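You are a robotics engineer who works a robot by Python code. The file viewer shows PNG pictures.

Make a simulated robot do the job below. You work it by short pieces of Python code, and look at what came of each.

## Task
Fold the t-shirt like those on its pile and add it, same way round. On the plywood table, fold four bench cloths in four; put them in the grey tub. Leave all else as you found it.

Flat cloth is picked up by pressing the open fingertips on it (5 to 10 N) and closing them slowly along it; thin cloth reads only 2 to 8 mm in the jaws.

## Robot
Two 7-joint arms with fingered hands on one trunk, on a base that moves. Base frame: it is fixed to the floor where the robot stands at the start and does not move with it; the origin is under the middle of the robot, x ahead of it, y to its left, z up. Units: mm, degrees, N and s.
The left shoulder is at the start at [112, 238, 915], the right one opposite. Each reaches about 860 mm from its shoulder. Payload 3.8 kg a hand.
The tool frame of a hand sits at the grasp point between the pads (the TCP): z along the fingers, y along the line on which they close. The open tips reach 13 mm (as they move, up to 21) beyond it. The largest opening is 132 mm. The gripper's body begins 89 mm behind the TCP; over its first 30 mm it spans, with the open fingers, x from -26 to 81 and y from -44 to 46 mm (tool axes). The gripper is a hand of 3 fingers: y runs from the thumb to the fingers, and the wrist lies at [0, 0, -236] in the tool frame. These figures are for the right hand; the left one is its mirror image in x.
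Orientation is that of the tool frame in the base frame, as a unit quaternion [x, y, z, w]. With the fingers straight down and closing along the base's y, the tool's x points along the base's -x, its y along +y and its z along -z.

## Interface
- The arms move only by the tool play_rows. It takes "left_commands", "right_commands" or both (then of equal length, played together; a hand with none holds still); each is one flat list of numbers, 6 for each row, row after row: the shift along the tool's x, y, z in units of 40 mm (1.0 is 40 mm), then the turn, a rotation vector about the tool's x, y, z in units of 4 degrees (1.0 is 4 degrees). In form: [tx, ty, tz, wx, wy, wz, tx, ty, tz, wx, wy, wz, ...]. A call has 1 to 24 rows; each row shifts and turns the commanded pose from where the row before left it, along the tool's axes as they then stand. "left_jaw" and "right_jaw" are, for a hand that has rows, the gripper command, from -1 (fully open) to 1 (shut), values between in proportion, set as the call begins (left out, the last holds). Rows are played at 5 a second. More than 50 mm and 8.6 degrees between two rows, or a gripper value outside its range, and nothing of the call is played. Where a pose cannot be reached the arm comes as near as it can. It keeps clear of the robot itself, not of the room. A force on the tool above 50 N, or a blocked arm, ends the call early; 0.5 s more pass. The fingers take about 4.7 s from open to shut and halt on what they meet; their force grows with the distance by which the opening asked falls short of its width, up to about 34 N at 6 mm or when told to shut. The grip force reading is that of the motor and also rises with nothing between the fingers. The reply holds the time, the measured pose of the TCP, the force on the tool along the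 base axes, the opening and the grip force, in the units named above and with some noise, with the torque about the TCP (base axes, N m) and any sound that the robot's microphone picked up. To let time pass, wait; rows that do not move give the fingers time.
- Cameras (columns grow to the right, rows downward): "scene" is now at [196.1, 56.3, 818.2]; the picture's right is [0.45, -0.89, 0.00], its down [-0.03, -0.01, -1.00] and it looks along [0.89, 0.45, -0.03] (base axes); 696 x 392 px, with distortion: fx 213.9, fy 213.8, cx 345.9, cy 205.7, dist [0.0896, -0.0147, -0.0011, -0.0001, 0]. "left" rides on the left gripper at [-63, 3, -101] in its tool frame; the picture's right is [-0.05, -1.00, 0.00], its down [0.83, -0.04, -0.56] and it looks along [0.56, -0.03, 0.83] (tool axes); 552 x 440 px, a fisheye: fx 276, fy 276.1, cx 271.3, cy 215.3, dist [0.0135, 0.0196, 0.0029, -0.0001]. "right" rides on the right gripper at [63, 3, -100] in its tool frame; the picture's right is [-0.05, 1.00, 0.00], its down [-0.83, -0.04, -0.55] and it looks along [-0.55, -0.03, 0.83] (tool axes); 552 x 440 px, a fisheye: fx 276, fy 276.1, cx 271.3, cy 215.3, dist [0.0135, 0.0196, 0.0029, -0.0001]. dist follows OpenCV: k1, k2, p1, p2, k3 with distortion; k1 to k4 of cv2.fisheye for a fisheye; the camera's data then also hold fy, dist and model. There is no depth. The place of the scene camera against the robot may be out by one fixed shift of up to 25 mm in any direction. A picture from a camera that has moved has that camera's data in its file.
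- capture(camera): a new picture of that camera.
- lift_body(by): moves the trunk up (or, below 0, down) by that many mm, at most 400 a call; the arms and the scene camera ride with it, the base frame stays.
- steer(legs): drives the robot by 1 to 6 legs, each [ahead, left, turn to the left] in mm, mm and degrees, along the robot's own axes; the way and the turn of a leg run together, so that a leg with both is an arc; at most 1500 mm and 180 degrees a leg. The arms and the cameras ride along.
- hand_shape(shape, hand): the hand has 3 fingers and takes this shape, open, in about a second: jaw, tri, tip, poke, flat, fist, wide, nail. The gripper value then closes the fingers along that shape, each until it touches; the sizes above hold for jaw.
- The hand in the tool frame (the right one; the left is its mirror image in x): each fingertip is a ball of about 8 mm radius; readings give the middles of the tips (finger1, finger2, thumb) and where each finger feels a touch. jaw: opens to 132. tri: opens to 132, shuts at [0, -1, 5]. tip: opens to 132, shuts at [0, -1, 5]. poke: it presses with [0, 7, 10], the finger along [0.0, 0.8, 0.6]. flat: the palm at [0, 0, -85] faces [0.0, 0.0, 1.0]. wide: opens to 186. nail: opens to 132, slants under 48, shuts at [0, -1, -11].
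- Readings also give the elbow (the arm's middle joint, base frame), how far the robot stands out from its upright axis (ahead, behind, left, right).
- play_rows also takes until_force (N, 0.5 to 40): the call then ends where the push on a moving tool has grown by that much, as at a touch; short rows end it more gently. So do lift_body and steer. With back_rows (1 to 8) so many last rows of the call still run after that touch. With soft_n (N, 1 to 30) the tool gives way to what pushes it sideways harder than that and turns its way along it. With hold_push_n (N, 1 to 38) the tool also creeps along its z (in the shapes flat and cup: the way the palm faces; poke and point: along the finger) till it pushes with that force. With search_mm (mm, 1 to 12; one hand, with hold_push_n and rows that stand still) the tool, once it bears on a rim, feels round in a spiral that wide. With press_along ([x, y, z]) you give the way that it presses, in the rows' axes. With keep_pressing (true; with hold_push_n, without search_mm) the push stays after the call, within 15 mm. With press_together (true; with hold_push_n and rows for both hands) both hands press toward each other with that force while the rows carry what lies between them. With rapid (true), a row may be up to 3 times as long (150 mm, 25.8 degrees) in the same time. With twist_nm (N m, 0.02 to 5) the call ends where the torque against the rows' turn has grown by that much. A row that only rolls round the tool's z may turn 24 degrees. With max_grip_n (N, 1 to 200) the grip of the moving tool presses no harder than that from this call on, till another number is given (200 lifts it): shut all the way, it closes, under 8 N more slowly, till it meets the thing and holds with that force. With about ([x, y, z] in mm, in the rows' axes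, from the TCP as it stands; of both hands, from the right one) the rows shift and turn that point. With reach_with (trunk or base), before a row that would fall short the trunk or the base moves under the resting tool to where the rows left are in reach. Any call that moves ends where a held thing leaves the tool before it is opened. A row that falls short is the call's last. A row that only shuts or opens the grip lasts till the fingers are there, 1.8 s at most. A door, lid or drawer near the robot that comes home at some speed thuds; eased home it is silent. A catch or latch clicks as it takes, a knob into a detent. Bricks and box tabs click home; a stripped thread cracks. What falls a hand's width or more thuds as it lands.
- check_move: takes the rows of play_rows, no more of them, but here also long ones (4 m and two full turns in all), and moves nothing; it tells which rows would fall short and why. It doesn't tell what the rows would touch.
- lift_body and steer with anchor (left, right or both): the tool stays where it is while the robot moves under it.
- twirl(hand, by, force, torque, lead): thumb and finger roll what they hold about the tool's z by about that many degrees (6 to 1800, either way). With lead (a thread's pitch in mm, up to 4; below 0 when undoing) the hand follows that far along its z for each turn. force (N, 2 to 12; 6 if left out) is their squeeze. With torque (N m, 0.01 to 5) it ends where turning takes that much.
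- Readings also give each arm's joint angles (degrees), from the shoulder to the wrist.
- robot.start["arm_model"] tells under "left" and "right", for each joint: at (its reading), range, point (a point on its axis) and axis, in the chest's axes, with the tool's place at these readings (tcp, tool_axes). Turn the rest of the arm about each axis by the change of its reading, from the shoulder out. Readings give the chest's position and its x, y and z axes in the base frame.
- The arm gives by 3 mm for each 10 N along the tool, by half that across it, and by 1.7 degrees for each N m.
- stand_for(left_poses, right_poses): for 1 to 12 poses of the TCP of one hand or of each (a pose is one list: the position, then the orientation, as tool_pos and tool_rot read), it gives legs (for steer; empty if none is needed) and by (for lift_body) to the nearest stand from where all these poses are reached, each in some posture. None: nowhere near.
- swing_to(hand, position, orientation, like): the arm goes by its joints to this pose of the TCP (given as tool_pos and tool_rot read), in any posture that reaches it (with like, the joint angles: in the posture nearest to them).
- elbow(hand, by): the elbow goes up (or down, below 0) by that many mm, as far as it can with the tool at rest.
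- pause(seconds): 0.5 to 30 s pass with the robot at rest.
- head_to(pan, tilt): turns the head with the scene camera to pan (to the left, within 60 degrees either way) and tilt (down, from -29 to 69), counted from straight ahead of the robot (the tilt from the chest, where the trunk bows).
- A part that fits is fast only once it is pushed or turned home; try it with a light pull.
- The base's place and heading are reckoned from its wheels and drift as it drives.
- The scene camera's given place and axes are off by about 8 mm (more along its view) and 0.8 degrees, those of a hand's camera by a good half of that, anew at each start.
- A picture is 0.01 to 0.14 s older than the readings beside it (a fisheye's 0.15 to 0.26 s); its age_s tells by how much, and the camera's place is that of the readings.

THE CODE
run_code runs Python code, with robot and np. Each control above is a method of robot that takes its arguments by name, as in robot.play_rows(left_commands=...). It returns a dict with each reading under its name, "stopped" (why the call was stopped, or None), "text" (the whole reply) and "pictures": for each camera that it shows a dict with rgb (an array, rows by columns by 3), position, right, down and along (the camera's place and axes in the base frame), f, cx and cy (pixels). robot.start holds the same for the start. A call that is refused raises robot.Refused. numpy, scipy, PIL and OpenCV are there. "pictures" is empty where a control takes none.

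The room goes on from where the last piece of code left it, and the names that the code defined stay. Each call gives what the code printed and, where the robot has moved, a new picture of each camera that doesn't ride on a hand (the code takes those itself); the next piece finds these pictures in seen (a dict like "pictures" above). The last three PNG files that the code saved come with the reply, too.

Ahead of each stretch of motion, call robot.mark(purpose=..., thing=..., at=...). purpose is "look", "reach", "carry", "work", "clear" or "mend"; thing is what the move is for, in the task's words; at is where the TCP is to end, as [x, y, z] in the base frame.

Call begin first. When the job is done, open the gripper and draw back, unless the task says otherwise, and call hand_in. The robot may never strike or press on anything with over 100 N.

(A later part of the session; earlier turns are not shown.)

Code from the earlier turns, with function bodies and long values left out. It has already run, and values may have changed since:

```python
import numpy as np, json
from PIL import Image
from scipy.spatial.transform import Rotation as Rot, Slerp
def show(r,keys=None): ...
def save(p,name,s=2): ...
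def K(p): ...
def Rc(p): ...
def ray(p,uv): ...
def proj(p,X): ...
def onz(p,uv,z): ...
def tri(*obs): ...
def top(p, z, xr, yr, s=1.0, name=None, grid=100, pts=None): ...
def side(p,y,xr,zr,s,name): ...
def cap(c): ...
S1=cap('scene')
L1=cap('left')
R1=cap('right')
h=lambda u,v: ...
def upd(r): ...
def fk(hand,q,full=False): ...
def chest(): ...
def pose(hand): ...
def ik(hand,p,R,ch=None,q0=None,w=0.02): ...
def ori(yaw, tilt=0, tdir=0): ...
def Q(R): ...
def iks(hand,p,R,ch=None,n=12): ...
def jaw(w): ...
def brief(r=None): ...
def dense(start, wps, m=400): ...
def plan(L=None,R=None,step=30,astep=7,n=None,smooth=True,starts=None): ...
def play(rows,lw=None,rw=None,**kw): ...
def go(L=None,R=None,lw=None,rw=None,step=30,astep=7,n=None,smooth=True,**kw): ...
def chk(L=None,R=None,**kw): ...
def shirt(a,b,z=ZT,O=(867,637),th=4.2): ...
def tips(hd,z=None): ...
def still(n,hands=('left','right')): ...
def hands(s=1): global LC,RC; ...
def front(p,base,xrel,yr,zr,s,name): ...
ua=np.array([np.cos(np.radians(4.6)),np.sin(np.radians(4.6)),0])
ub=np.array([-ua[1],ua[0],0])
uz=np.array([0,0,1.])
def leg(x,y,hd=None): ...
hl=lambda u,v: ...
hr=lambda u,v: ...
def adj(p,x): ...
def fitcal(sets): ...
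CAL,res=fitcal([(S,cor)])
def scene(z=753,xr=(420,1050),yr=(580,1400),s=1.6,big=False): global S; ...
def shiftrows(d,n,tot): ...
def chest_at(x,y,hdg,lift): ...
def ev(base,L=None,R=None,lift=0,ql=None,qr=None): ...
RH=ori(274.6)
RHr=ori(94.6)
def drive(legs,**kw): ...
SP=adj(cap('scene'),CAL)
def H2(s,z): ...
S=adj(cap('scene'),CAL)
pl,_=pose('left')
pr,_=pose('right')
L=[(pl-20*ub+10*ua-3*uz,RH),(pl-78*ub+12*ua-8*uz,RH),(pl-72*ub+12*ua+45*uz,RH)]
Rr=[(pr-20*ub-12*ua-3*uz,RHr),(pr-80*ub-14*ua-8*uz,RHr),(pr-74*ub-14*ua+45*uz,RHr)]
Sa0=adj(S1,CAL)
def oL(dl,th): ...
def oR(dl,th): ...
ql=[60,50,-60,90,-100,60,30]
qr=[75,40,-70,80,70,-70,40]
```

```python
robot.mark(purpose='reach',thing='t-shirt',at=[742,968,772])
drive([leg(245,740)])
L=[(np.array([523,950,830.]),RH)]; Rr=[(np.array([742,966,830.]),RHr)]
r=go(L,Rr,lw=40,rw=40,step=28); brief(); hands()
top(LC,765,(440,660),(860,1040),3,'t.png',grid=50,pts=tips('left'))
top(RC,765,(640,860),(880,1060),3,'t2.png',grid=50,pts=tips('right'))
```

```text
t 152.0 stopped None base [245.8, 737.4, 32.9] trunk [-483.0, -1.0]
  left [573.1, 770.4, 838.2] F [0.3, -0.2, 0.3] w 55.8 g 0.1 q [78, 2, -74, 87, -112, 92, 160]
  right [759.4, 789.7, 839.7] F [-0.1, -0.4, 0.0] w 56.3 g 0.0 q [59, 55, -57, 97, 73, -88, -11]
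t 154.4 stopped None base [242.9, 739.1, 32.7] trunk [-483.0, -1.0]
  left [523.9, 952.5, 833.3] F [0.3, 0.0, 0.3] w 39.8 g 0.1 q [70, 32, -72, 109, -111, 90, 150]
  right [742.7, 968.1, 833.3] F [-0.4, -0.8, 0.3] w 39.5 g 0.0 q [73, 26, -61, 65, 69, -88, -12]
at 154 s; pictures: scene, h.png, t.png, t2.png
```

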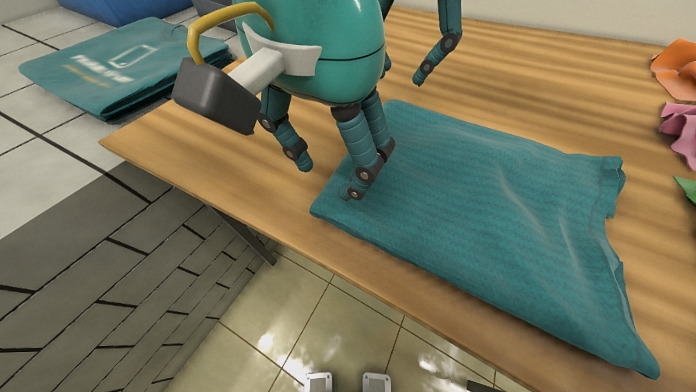

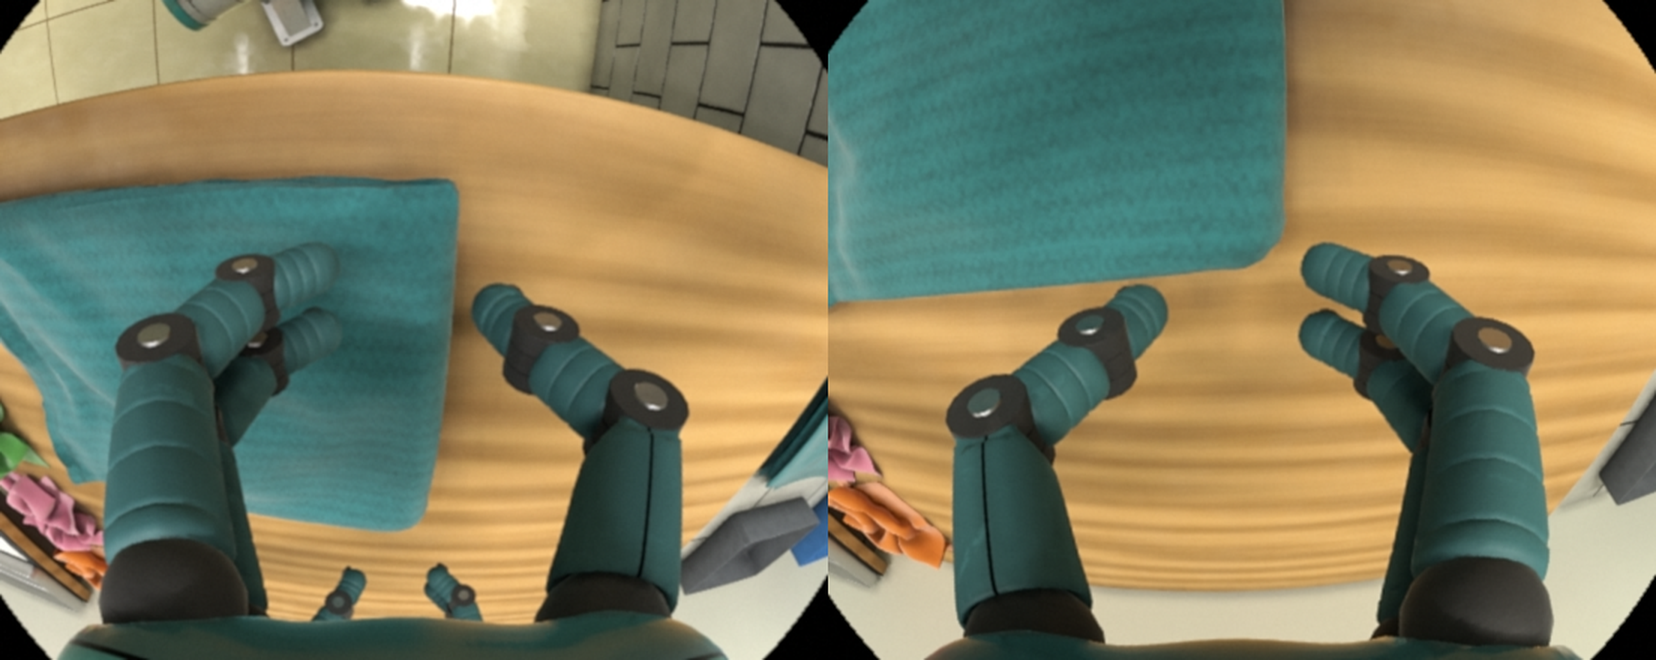

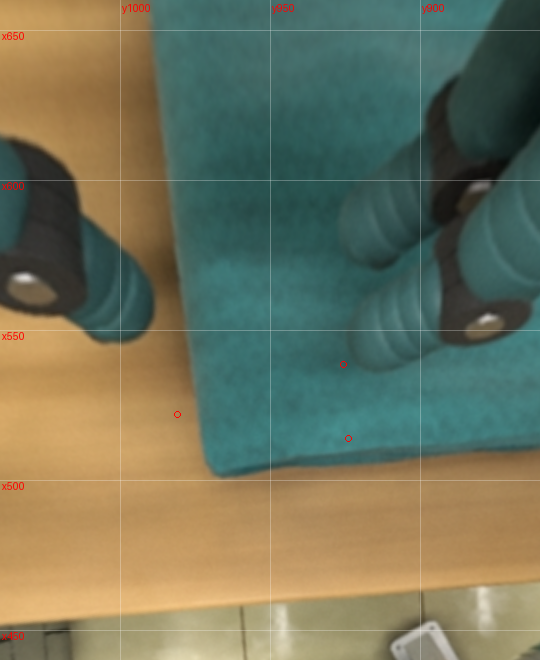

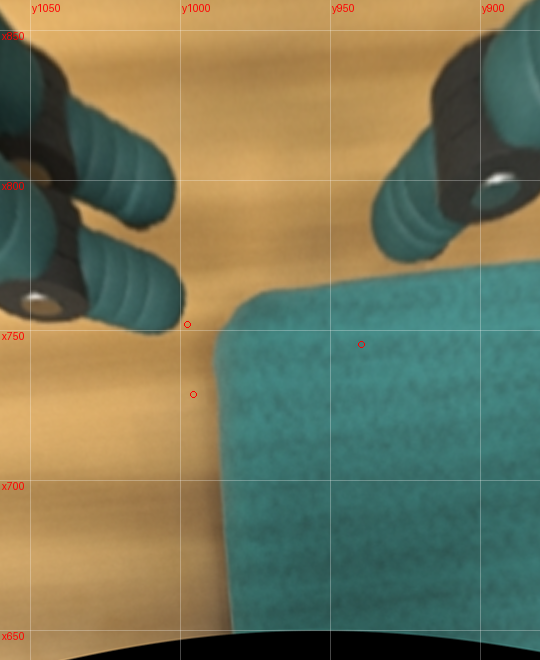

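```python
go([(np.array([528,949,778.]),RH)],[(np.array([736,964,778.]),RHr)],step=18)
r=play(still(6),hold_push_n=7); brief()
r=play(shiftrows({'left':-6*ub,'right':-6*ub},6,10),lw=0,rw=0,hold_push_n=7); brief()
pl,_=pose('left'); pr,_=pose('right'); FL0,FR0=pl.copy(),pr.copy()
robot.mark(purpose='carry',thing='t-shirt',at=[480,1468,785])
r=go([(pl+70*uz,RH)],[(pr+70*uz,RHr)],step=15); brief()
hands(); S=adj(cap('scene'),CAL); save(S,'s.png')
```

```text
t 158.1 stopped None base [242.9, 739.1, 32.7] trunk [-483.0, -1.0]
  left [527.1, 947.5, 770.1] F [0.5, 0.0, 2.7] w 40.1 g 0.0 q [65, 29, -76, 102, -117, 84, 147]
  right [736.4, 963.6, 768.1] F [0.1, -2.0, 6.0] w 40.6 g 0.2 q [69, 22, -63, 59, 66, -82, -15]
t 160.8 stopped None base [242.9, 739.1, 32.7] trunk [-483.0, -1.0]
  left [528.8, 940.0, 769.7] F [1.5, -0.6, 4.7] w 10.3 g 34.7 q [65, 28, -76, 102, -118, 84, 148]
  right [735.9, 958.4, 767.8] F [-1.1, -1.0, 5.2] w 10.8 g 34.1 q [68, 23, -63, 60, 66, -82, -14]
t 162.6 stopped None base [242.9, 739.1, 32.7] trunk [-483.0, -1.0]
  left [528.8, 941.2, 838.0] F [0.6, -0.3, -0.2] w 10.1 g 33.7 q [71, 30, -72, 108, -111, 92, 151]
  right [736.7, 957.8, 835.0] F [-0.5, -0.7, -0.6] w 10.6 g 33.9 q [72, 28, -59, 69, 68, -90, -11]
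at 163 s; pictures: scene, h.png, s.png
```

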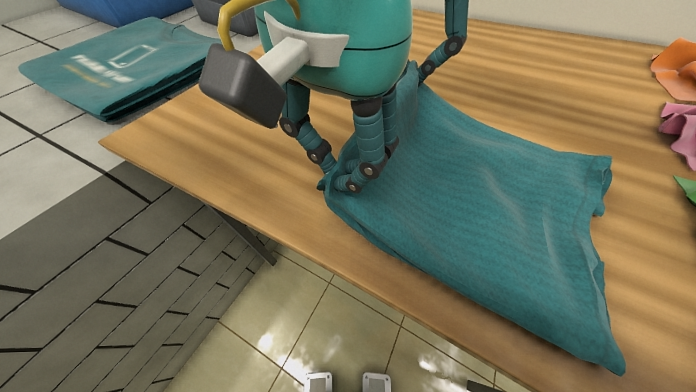

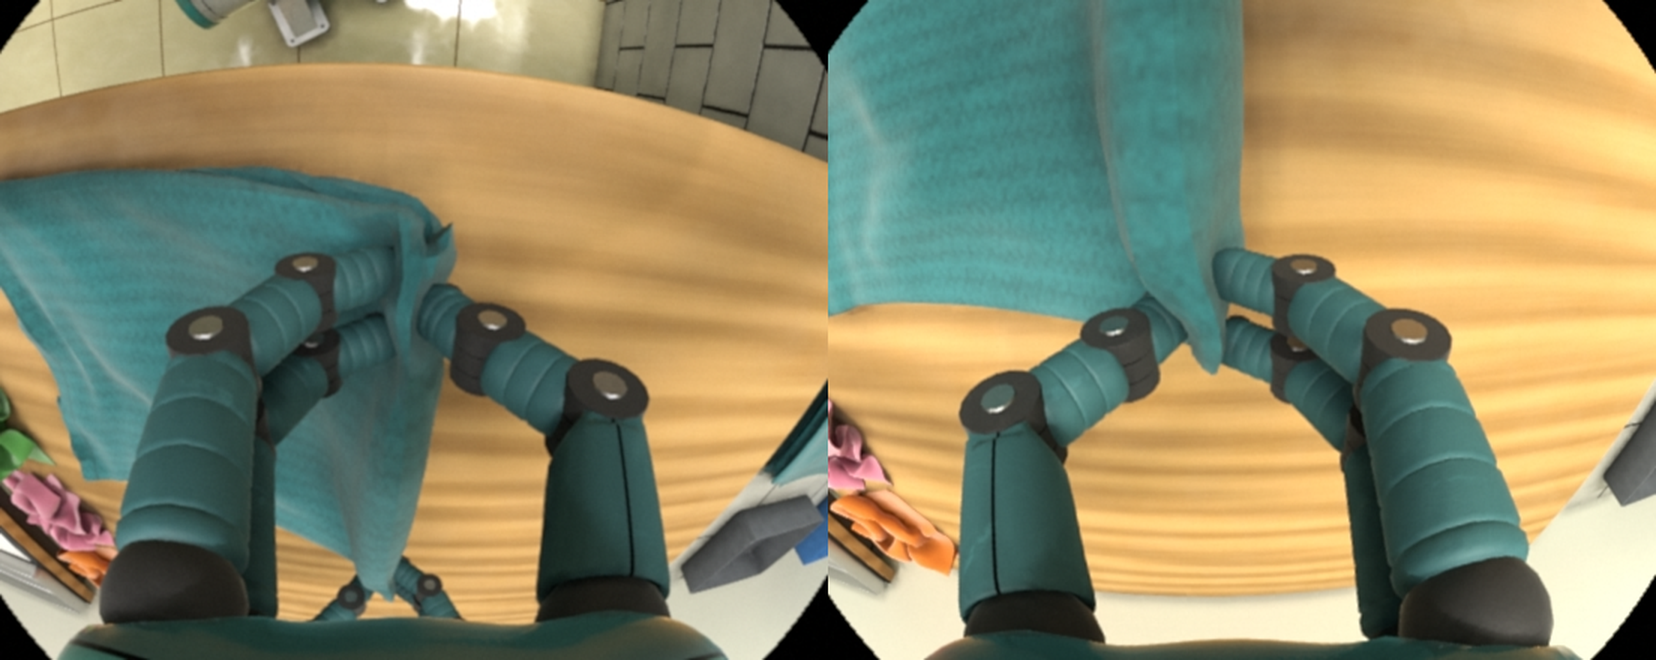

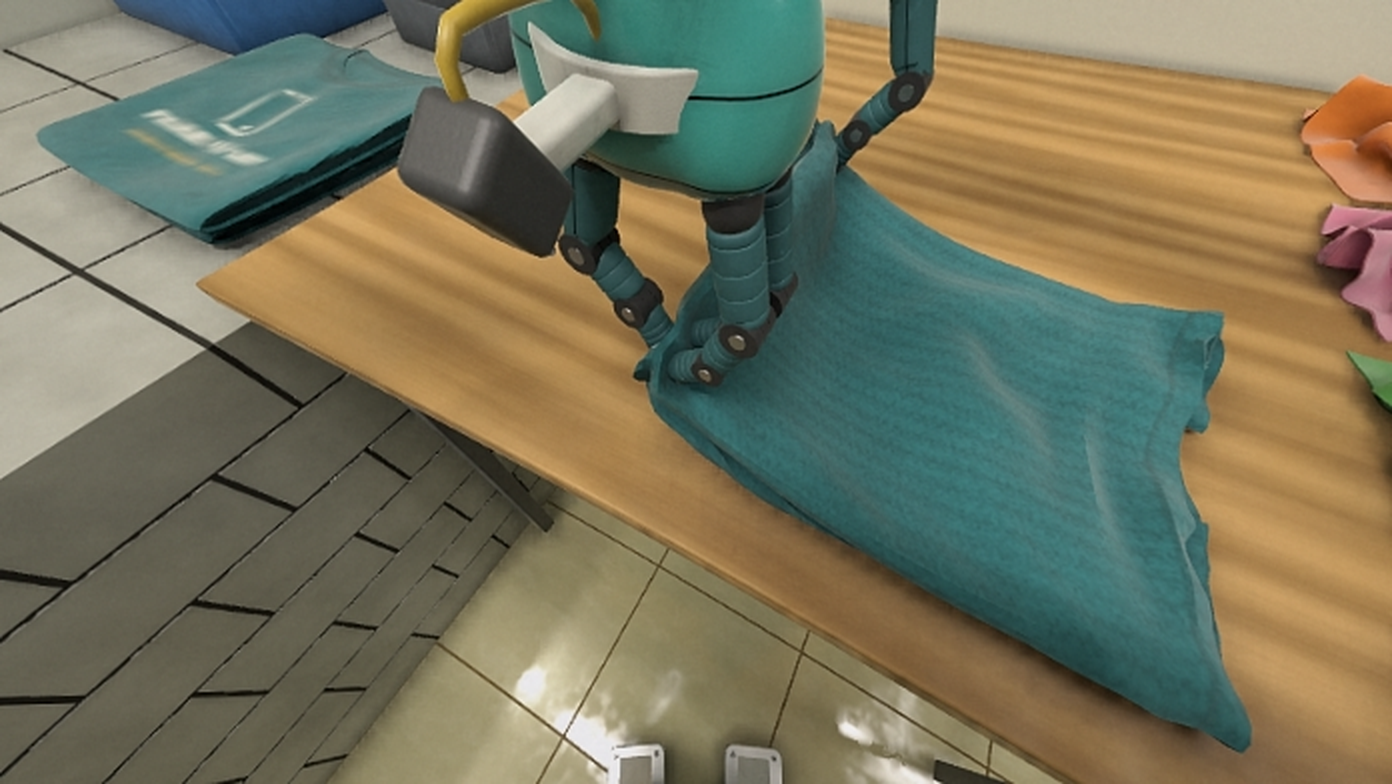

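```python
def chk(L=None,R=None,**kw):
    rows=plan(L,R,**kw); N=len(next(iter(rows.values())))
    if N>24:
        m=int(np.ceil(N/24)); new={}
        for k,v in rows.items():
            o=[]
            for i in range(0,N,m):
                p=np.zeros(3); Rr_=Rot.identity()
                for row in v[i:i+m]:
                    p=p+Rr_.apply(row[:3]); Rr_=Rr_*Rot.from_rotvec(np.radians(row[3:]*4))
                o.append(np.r_[p,np.degrees(Rr_.as_rotvec())/4])
            new[k]=np.array(o)
        rows=new
    r=robot.check_move(**{k+'_commands':[float(x) for x in v.ravel()] for k,v in rows.items()})
    t='\n'.join(l for l in r['text'].split('\n') if 'fingertips' not in l); print(N,'rows:',t); return 'every row is in reach' in t
def pair(M,psi,dl,dr,tl,tr,tdl=None,tdr=None,hw=104):
    e=np.array([-np.sin(np.radians(psi)),np.cos(np.radians(psi)),0]); M=np.array(M,float)
    return (M+hw*e,ori(psi+180+dl,tl,psi+dl if tdl is None else tdl)),(M-hw*e,ori(psi+dr,tr,psi+dr if tdr is None else tdr))
W=[pair((650,955,1000),92,0,0,15,15,45,45),pair((700,990,1130),72,0,0,32,32,45,45),pair((755,1120,1145),32,8,8,55,55),pair((785,1270,1145),2.5,20,20,70,70)]
L=[w[0] for w in W]; Rr=[w[1] for w in W]
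chk(L,Rr,step=24,astep=5)
```

```text
30 rows: every row is in reach
at 163 s; pictures: scene
```

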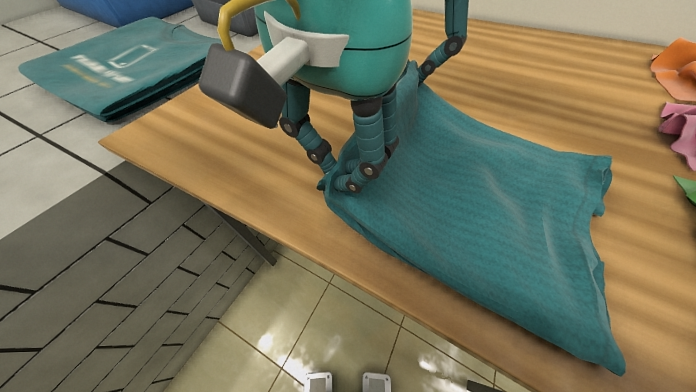

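```python
r=go(L,Rr,step=22,astep=4.5); brief()
r=upd(robot.head_to(pan=12,tilt=30))
hands(); S=adj(cap('scene'),CAL); save(S,'s.png')
```

```text
t 172.4 stopped None base [242.9, 739.1, 32.7] trunk [-483.0, -1.0]
  left [779.4, 1377.1, 1140.6] F [-0.1, -0.9, -0.4] w 9.7 g 34.1 q [96, 56, -88, 65, -126, 22, 54]
  right [791.4, 1167.8, 1144.0] F [-1.1, 0.3, -1.4] w 9.4 g 33.9 q [92, 9, -56, 62, 8, -83, 75]
at 174 s; pictures: scene, h.png, s.png
```

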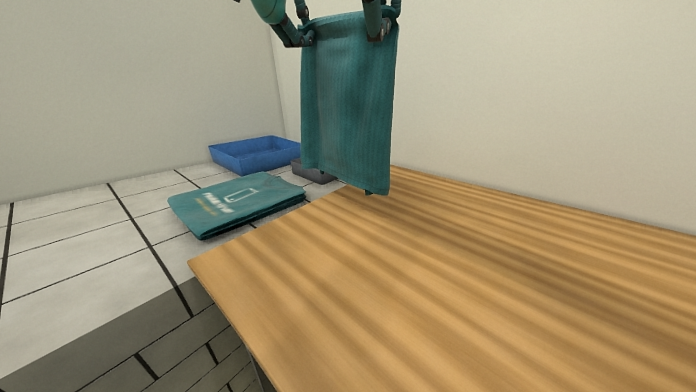

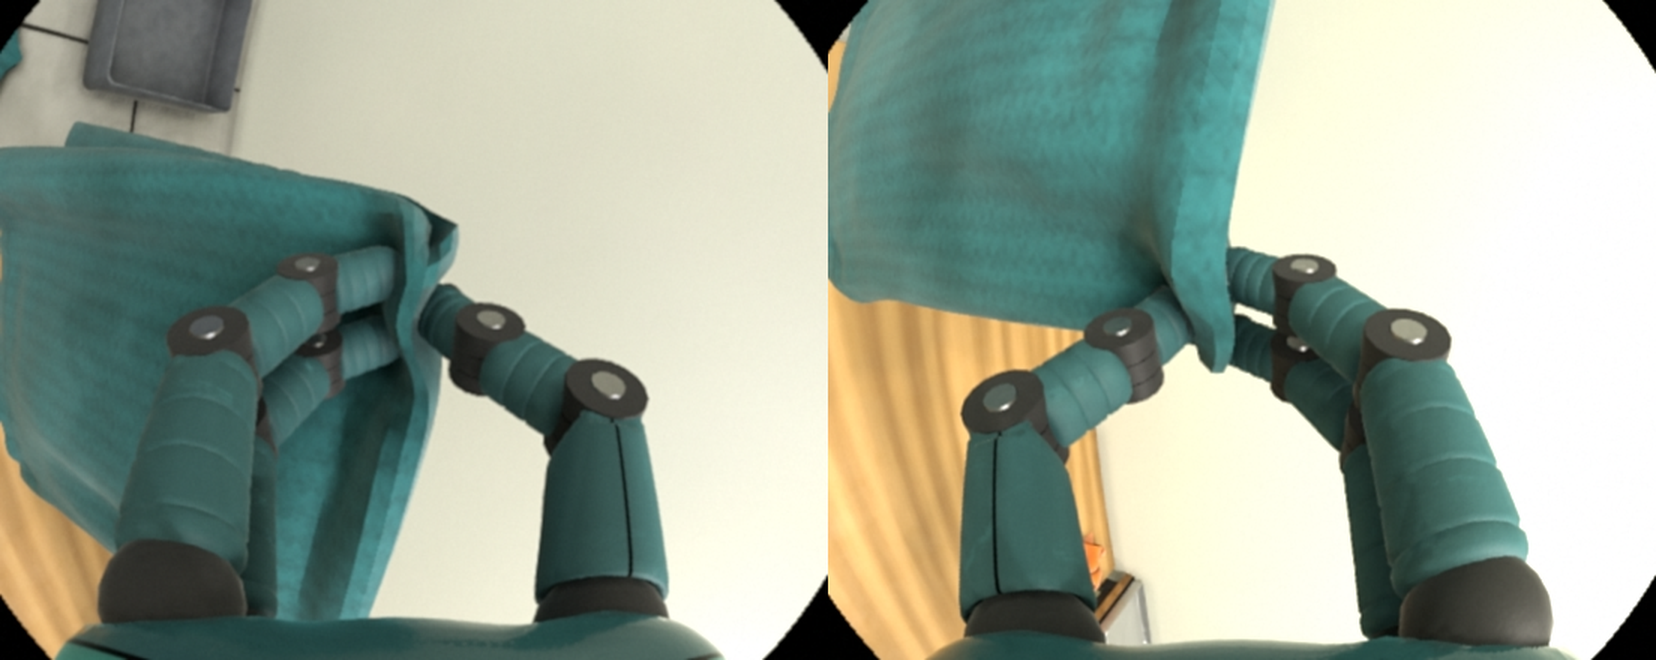

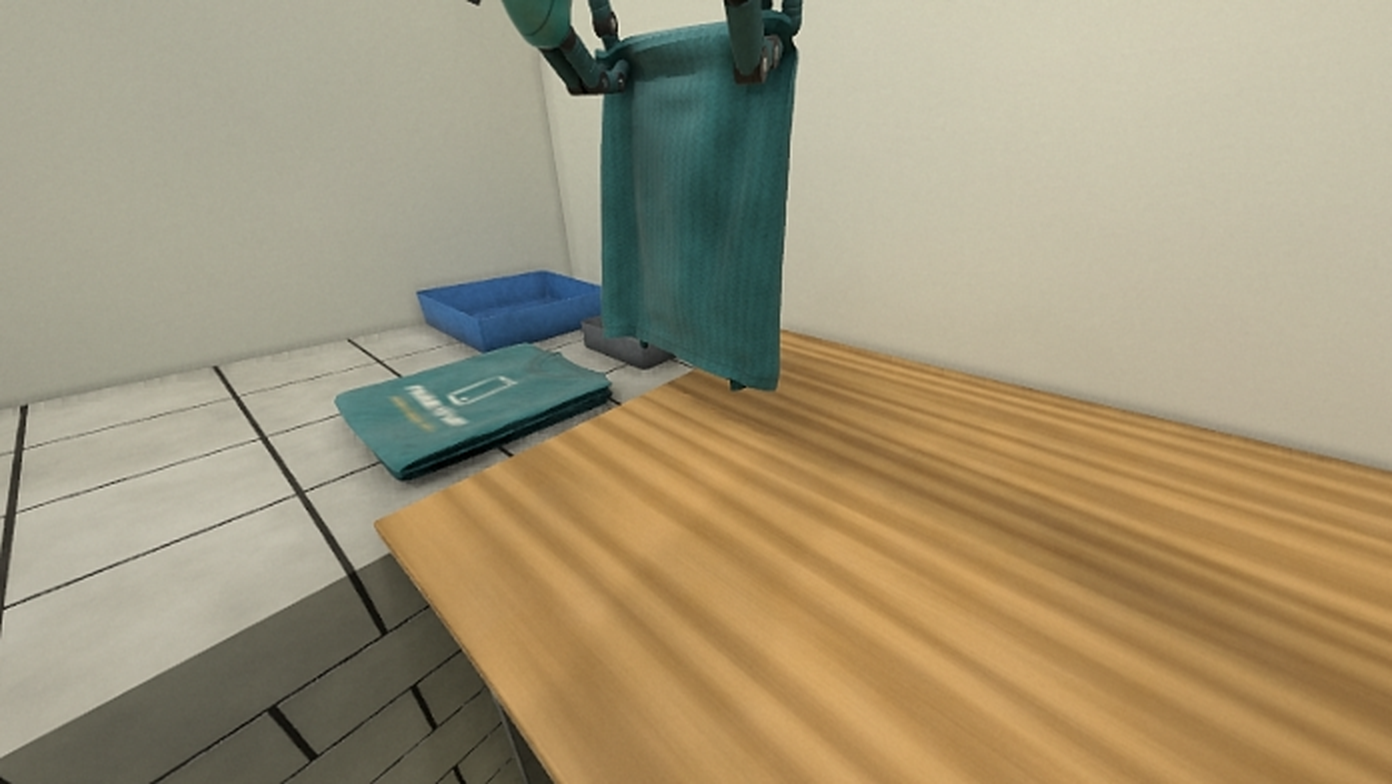

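```python
SA=S; LA,RA=LC,RC
drive([leg(256,1020)])
hands(); S=adj(cap('scene'),CAL); save(S,'s.png')
top(S,737,(400,950),(1330,1800),1.8,'t.png',grid=50)
```

```text
t 177.0 stopped None base [256.3, 1017.7, 32.6] trunk [-483.0, -1.0]
  left [792.8, 1654.7, 1139.8] F [-0.1, -0.9, -0.2] w 9.8 g 33.8 q [96, 55, -88, 65, -126, 22, 54]
  right [803.6, 1445.4, 1143.6] F [-1.0, 0.4, -1.5] w 9.4 g 33.7 q [92, 9, -56, 62, 8, -83, 75]
at 178 s; pictures: scene, h.png, s.png, t.png
```

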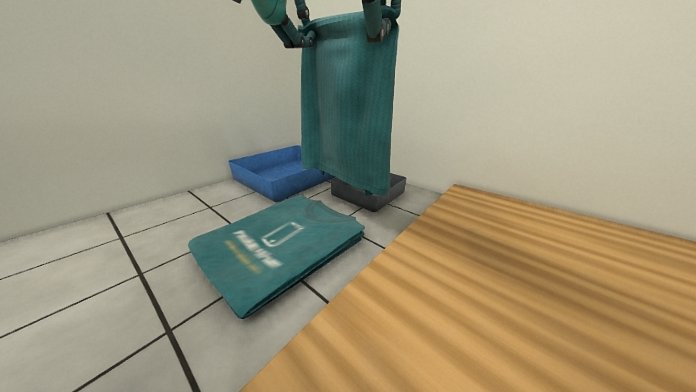

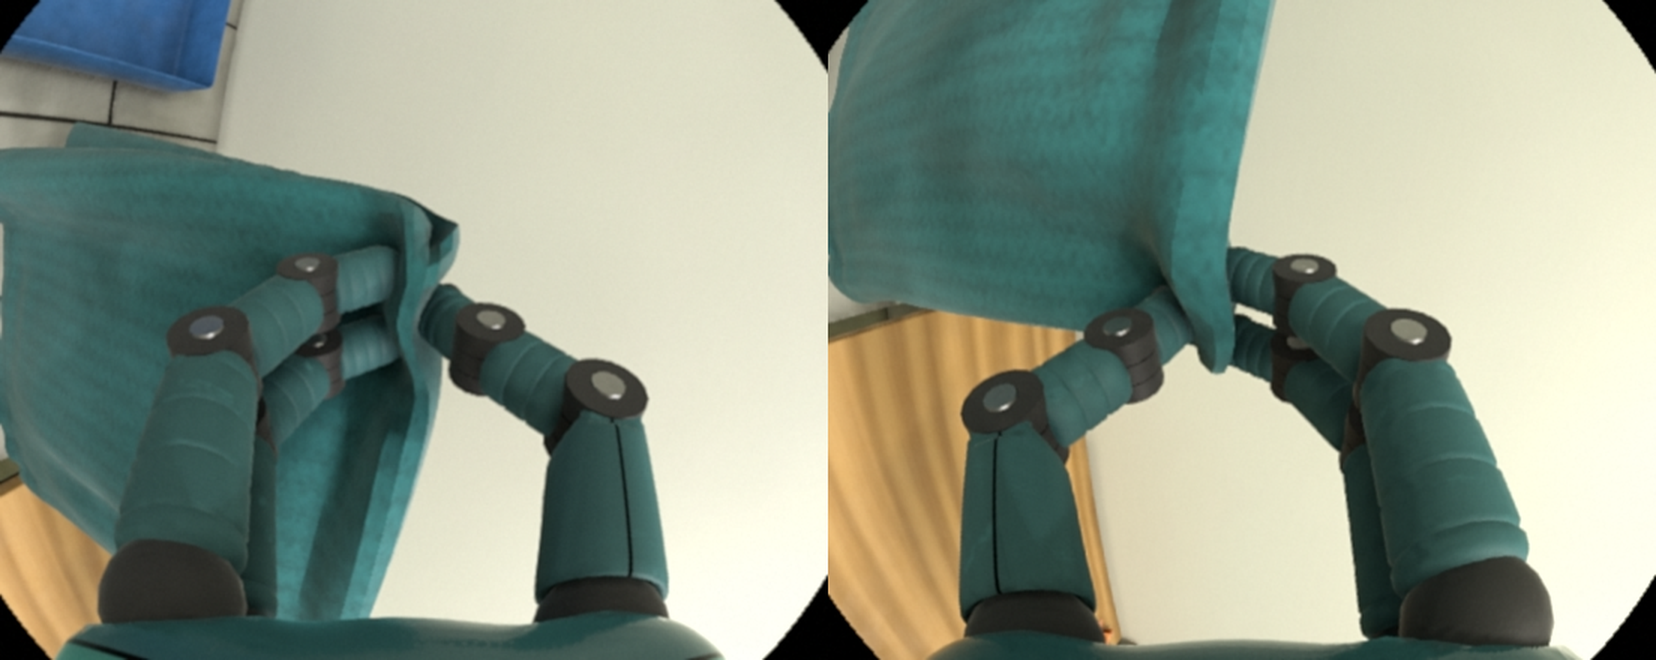

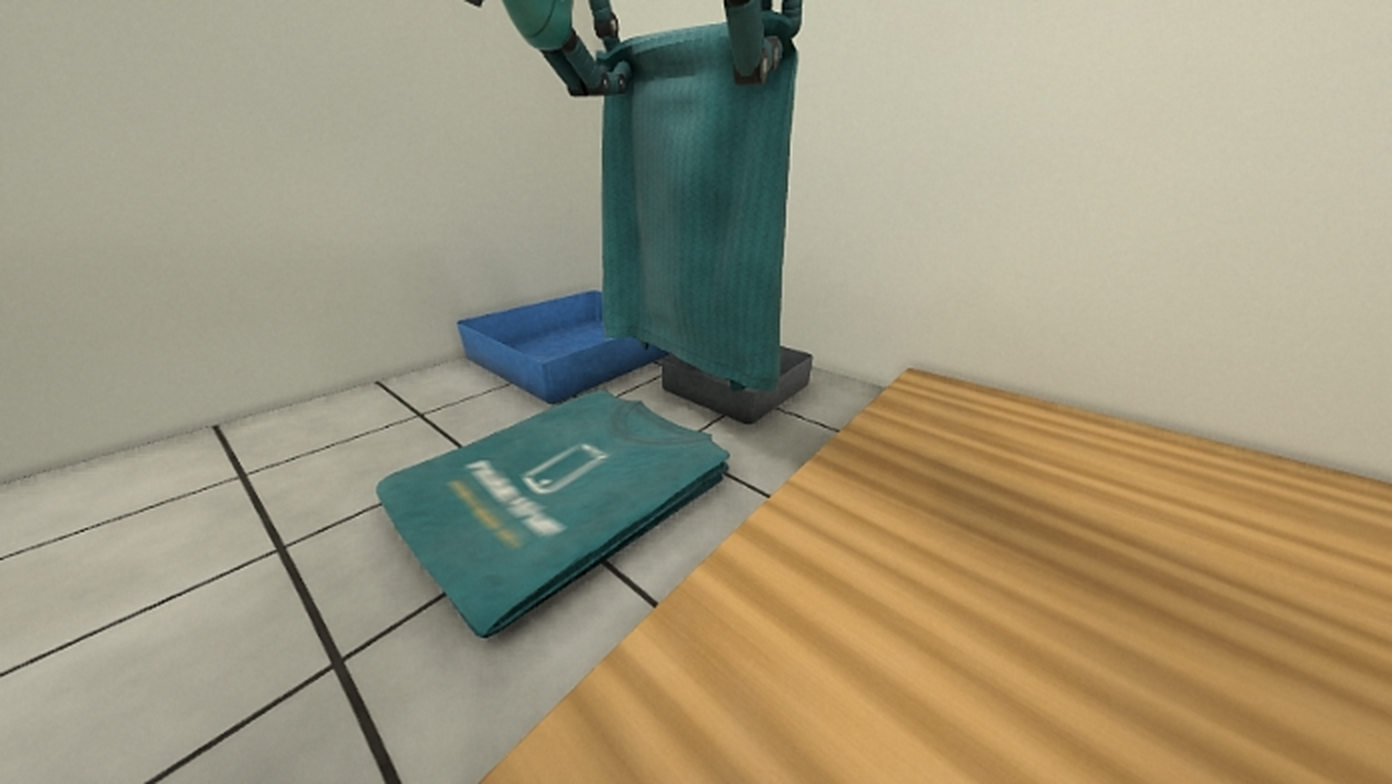

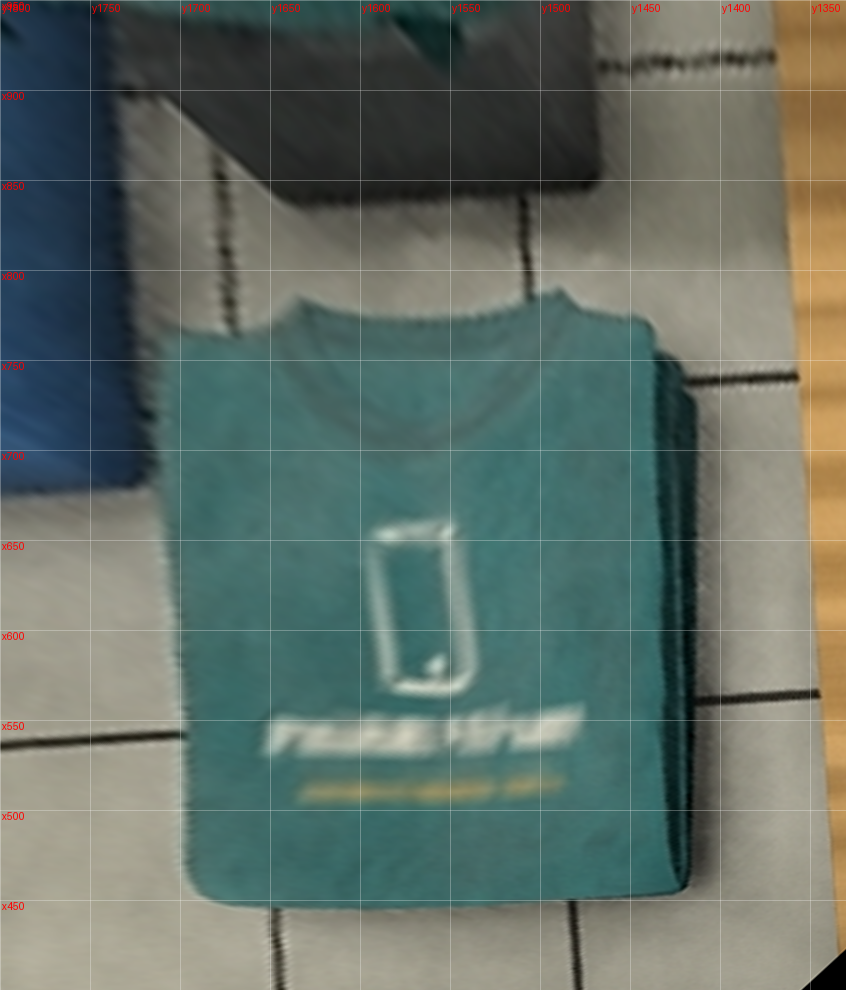

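```python
def onplane(p,uv,p0,n):
    d=ray(p,uv)[0]; return p['position']+d*((np.array(p0)-p['position'])@n)/(d@n)
n=np.array([1,0.044,0])
for uv in ((778,388),(603,336),(735,391),(797,45),(597,52)): print(uv,onplane(S,h(*uv),(805,1550,0),n).round())
def pl_(x,z,dl,dr,tl,tr): return pair((x,1568+(x-455)*0.026,z),2.0,dl,dr,tl,tr)
W=[pl_(815,1110,20,20,70,70),pl_(795,1078,20,22,70,70),pl_(735,1052,18,24,68,68),pl_(640,975,15,26,64,64),pl_(545,875,12,30,60,58),pl_(478,790,10,32,58,55)]
L=[w[0] for w in W]; Rr=[w[1] for w in W]
chk(L,Rr,step=22,astep=5)
```

```text
(778, 388) [ 811. 1404.  829.]
(603, 336) [ 797. 1736.  812.]
(735, 391) [ 809. 1465.  804.]
(797, 45) [ 810. 1426. 1130.]
(597, 52) [ 799. 1683. 1152.]
24 rows: right hand would fall short: row 22, 23, 24 (row 22: the arm would meet the robot's body; short by 7.0 mm and 0.0 degrees; the last pose is in reach with the trunk moved by -50.0 mm; with reach_with the robot looks for a place from which the rows are in reach)
at 178 s; pictures: scene
```

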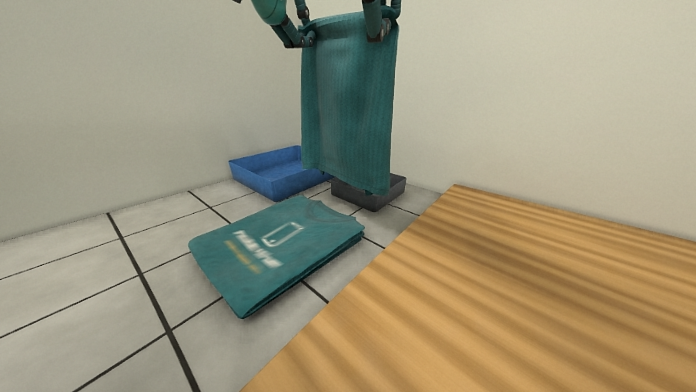

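```python
def path(dr,tr,td=None):
    W=[pl_(812,1095,12,15,72,72),pl_(797,1058,12,16,72,72),pl_(735,1030,12,20,68,66),pl_(640,955,12,(22+dr)/2,64,(60+tr)/2),pl_(545,865,10,dr,60,tr),pl_(470,785,8,dr,58,tr)]
    if td is not None:
        for i in(4,5): W[i]=(W[i][0],(W[i][1][0],ori(2+dr,tr,td)))
    return [w[0] for w in W],[w[1] for w in W]
for a in [(45,50),(45,40),(30,35),(20,30,60),(25,40,60),(20,20,80),(55,55)]:
    print(a,end=' '); chk(*path(*a),step=24,astep=5)
```

```text
(45, 50) 22 rows: every row is in reach
(45, 40) 22 rows: every row is in reach
(30, 35) 22 rows: right hand would fall short: row 22 (row 22: the arm would meet the robot's body; short by 22.0 mm and 0.0 degrees; the last pose is in reach with the trunk moved by -50.0 mm; with reach_with the robot looks for a place from which the rows are in reach)
(20, 30, 60) 23 rows: every row is in reach
(25, 40, 60) 22 rows: every row is in reach
(20, 20, 80) 24 rows: every row is in reach
(55, 55) 22 rows: every row is in reach
at 178 s; pictures: scene
```

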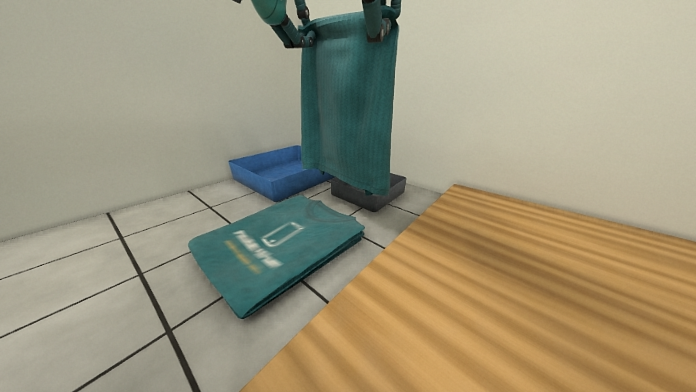

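```python
L,Rr=path(36,54)
r=go(L[:4],Rr[:4],step=15,astep=4); brief()
hands(); S=adj(cap('scene'),CAL); save(S,'s.png')
Image.fromarray(S['rgb']).crop((150,40,450,330)).resize((1200,1160),Image.LANCZOS).save('c.png')
```

```text
t 183.0 stopped None base [256.4, 1017.8, 32.6] trunk [-483.0, -1.0]
  left [635.8, 1675.2, 962.3] F [-0.2, -0.8, -0.1] w 9.7 g 33.8 q [95, 71, -122, 84, -63, -15, -4]
  right [642.2, 1469.3, 961.0] F [-0.9, 0.1, -1.3] w 9.2 g 34.4 q [79, -4, -64, 67, 6, -87, 82]
at 185 s; pictures: scene, h.png, s.png, c.png
```

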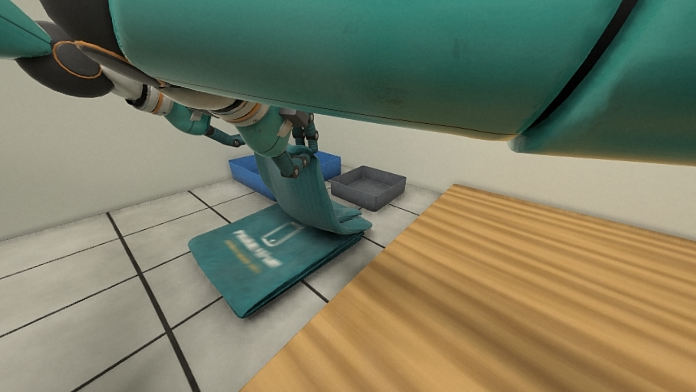

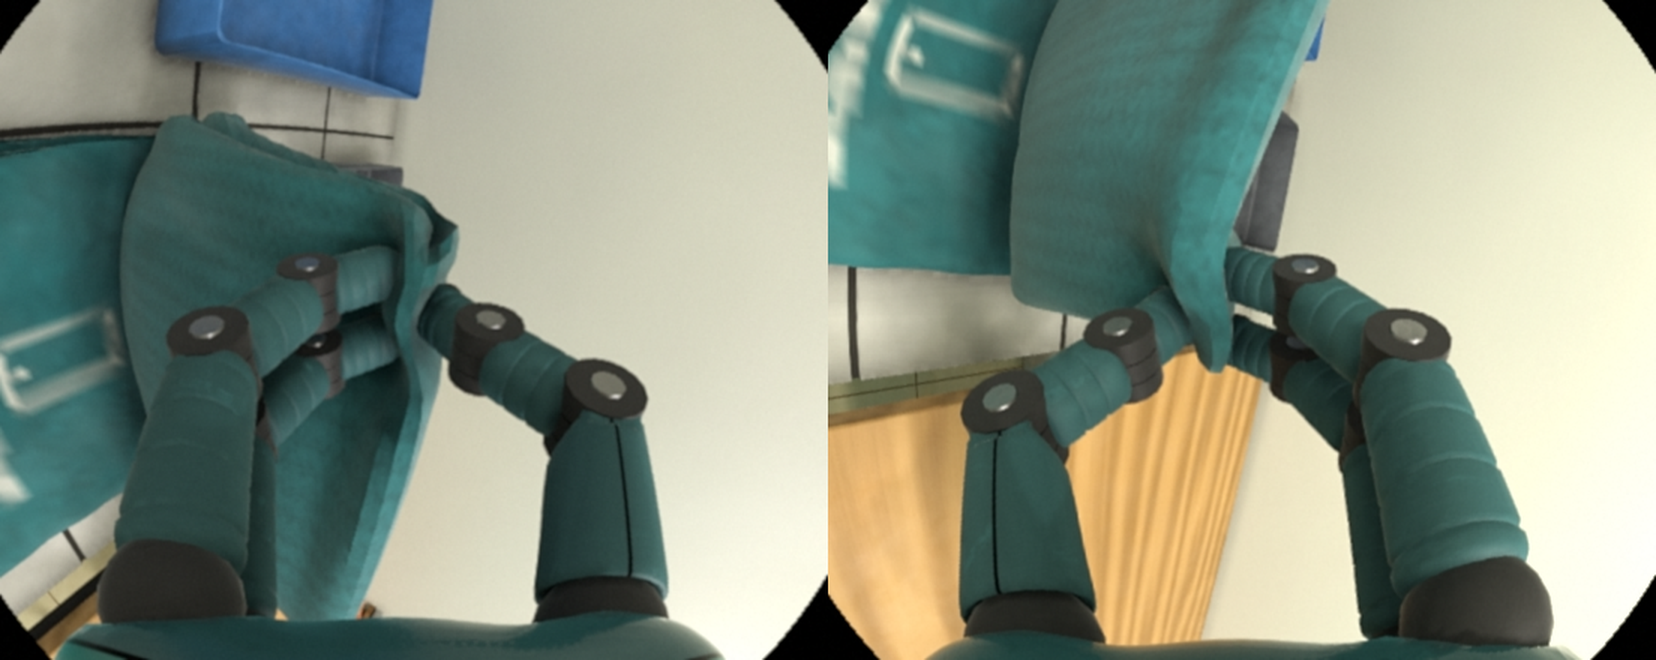

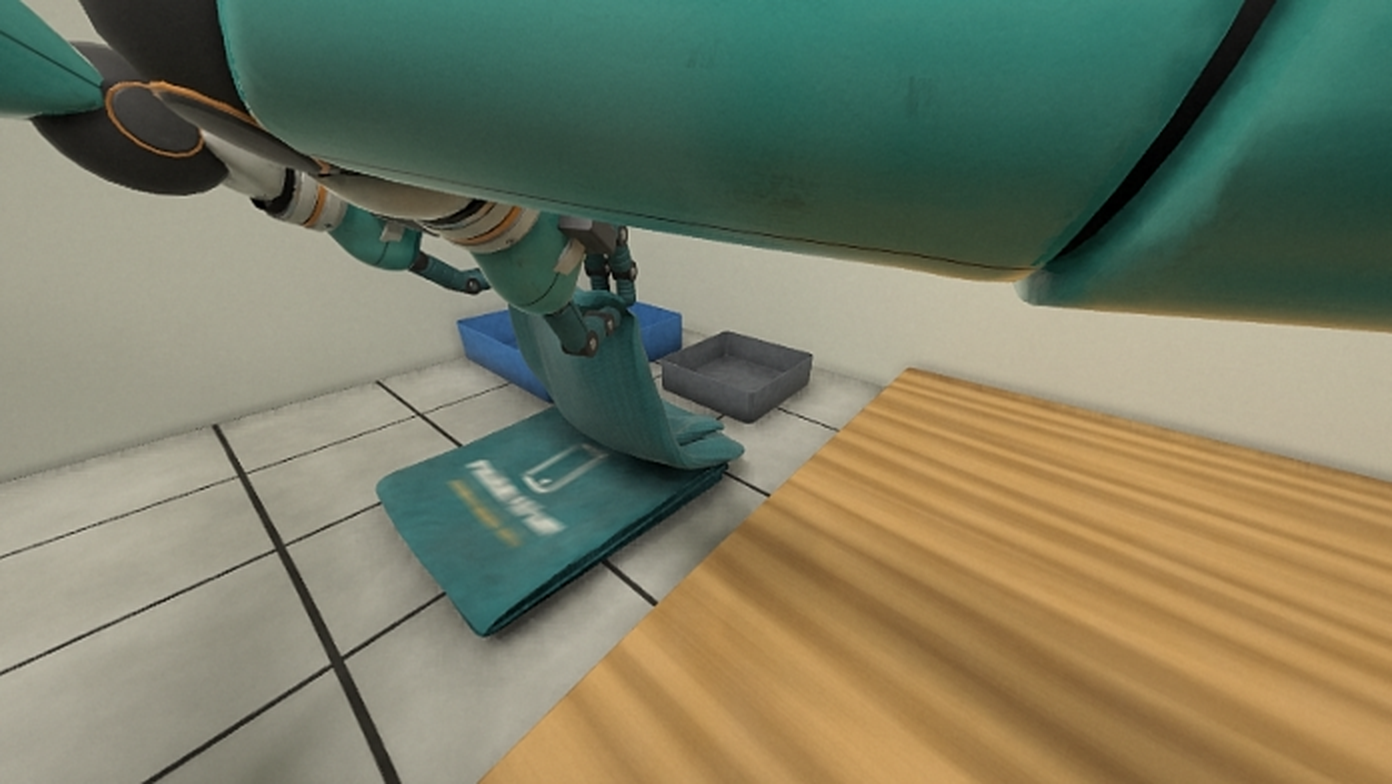

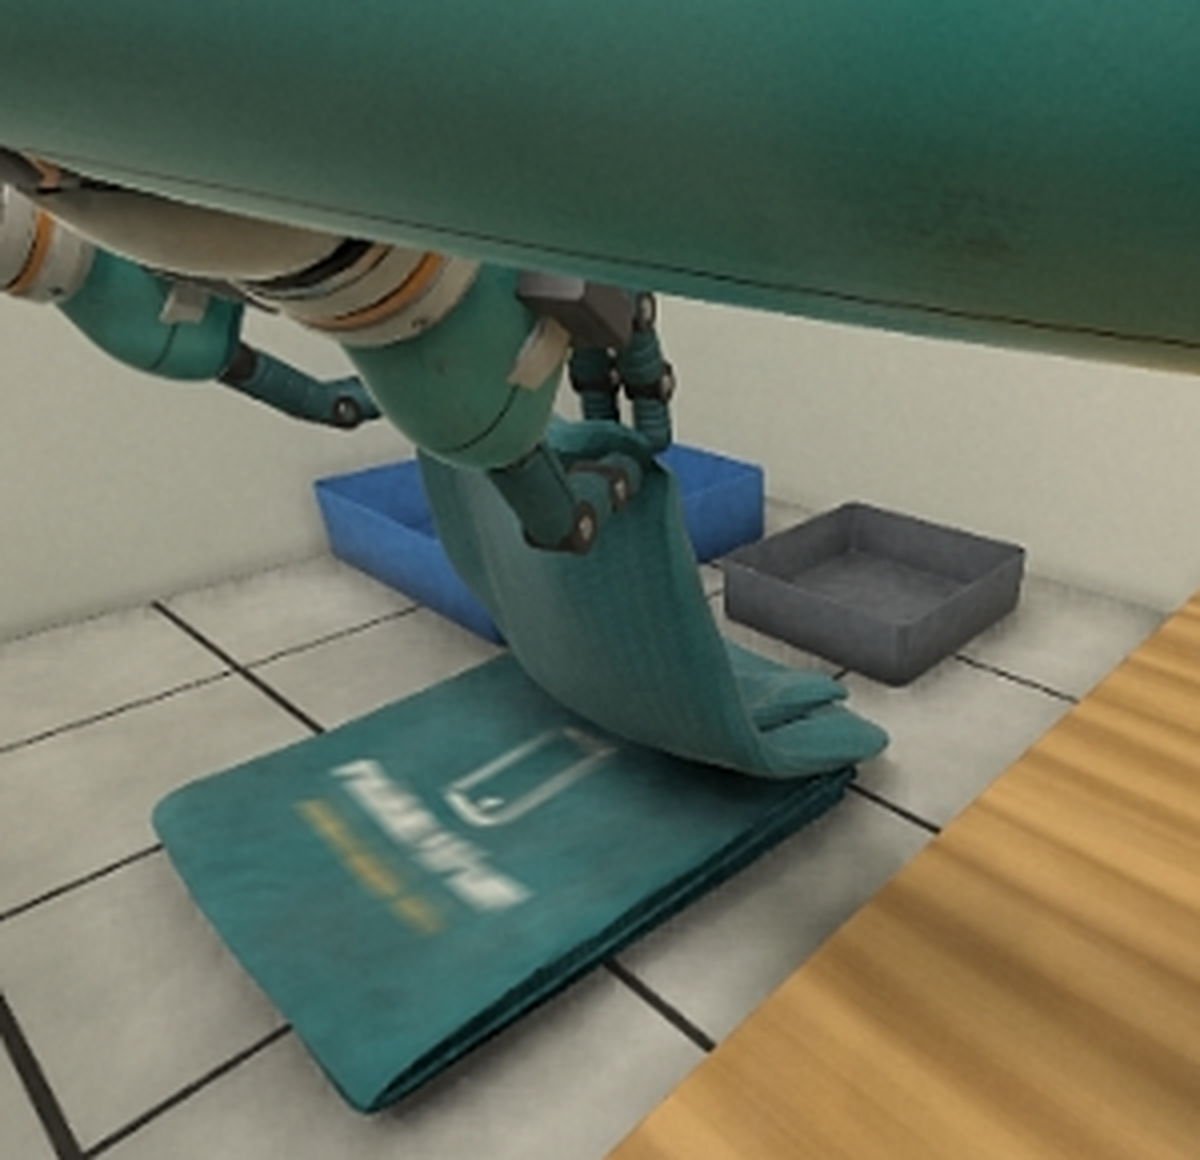

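```python
for dr,tr in [(30,54),(36,54),(40,52),(45,50)]:
    W=[pair((548,1574,868),2,10,dr,62,tr),pair((470,1572,785),2,8,dr,60,tr)]
    L=[w[0] for w in W]; Rr=[w[1] for w in W]; print(dr,tr,end=' ')
    if chk(L,Rr,step=15,astep=4): break
else: raise RuntimeError
r=go(L,Rr,step=15,astep=4); brief()
hands(); S=adj(cap('scene'),CAL); save(S,'s.png')
```

```text
30 54 17 rows: right hand would fall short: row 13, 14, 15, 16, 17 (row 13: the arm would meet the robot's body; short by 6.0 mm and 0.0 degrees; the last pose is in reach with the trunk moved by -50.0 mm; with reach_with the robot looks for a place from which the rows are in reach)
36 54 17 rows: right hand would fall short: row 16, 17 (row 16: the arm would meet the robot's body; short by 15.0 mm and 0.0 degrees; the last pose is in reach with the trunk moved by -50.0 mm; with reach_with the robot looks for a place from which the rows are in reach)
40 52 17 rows: every row is in reach
t 193.4 stopped None base [256.4, 1017.9, 32.6] trunk [-483.0, -1.0]
  left [465.1, 1676.2, 785.5] F [-0.1, -1.6, 0.5] w 9.6 g 33.9 q [68, 74, -122, 80, -93, -35, 13]
  right [473.5, 1466.8, 785.0] F [0.4, 0.8, -0.7] w 9.2 g 34.5 q [66, -20, -85, 54, 3, -75, 96]
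at 195 s; pictures: scene, h.png, s.png
```

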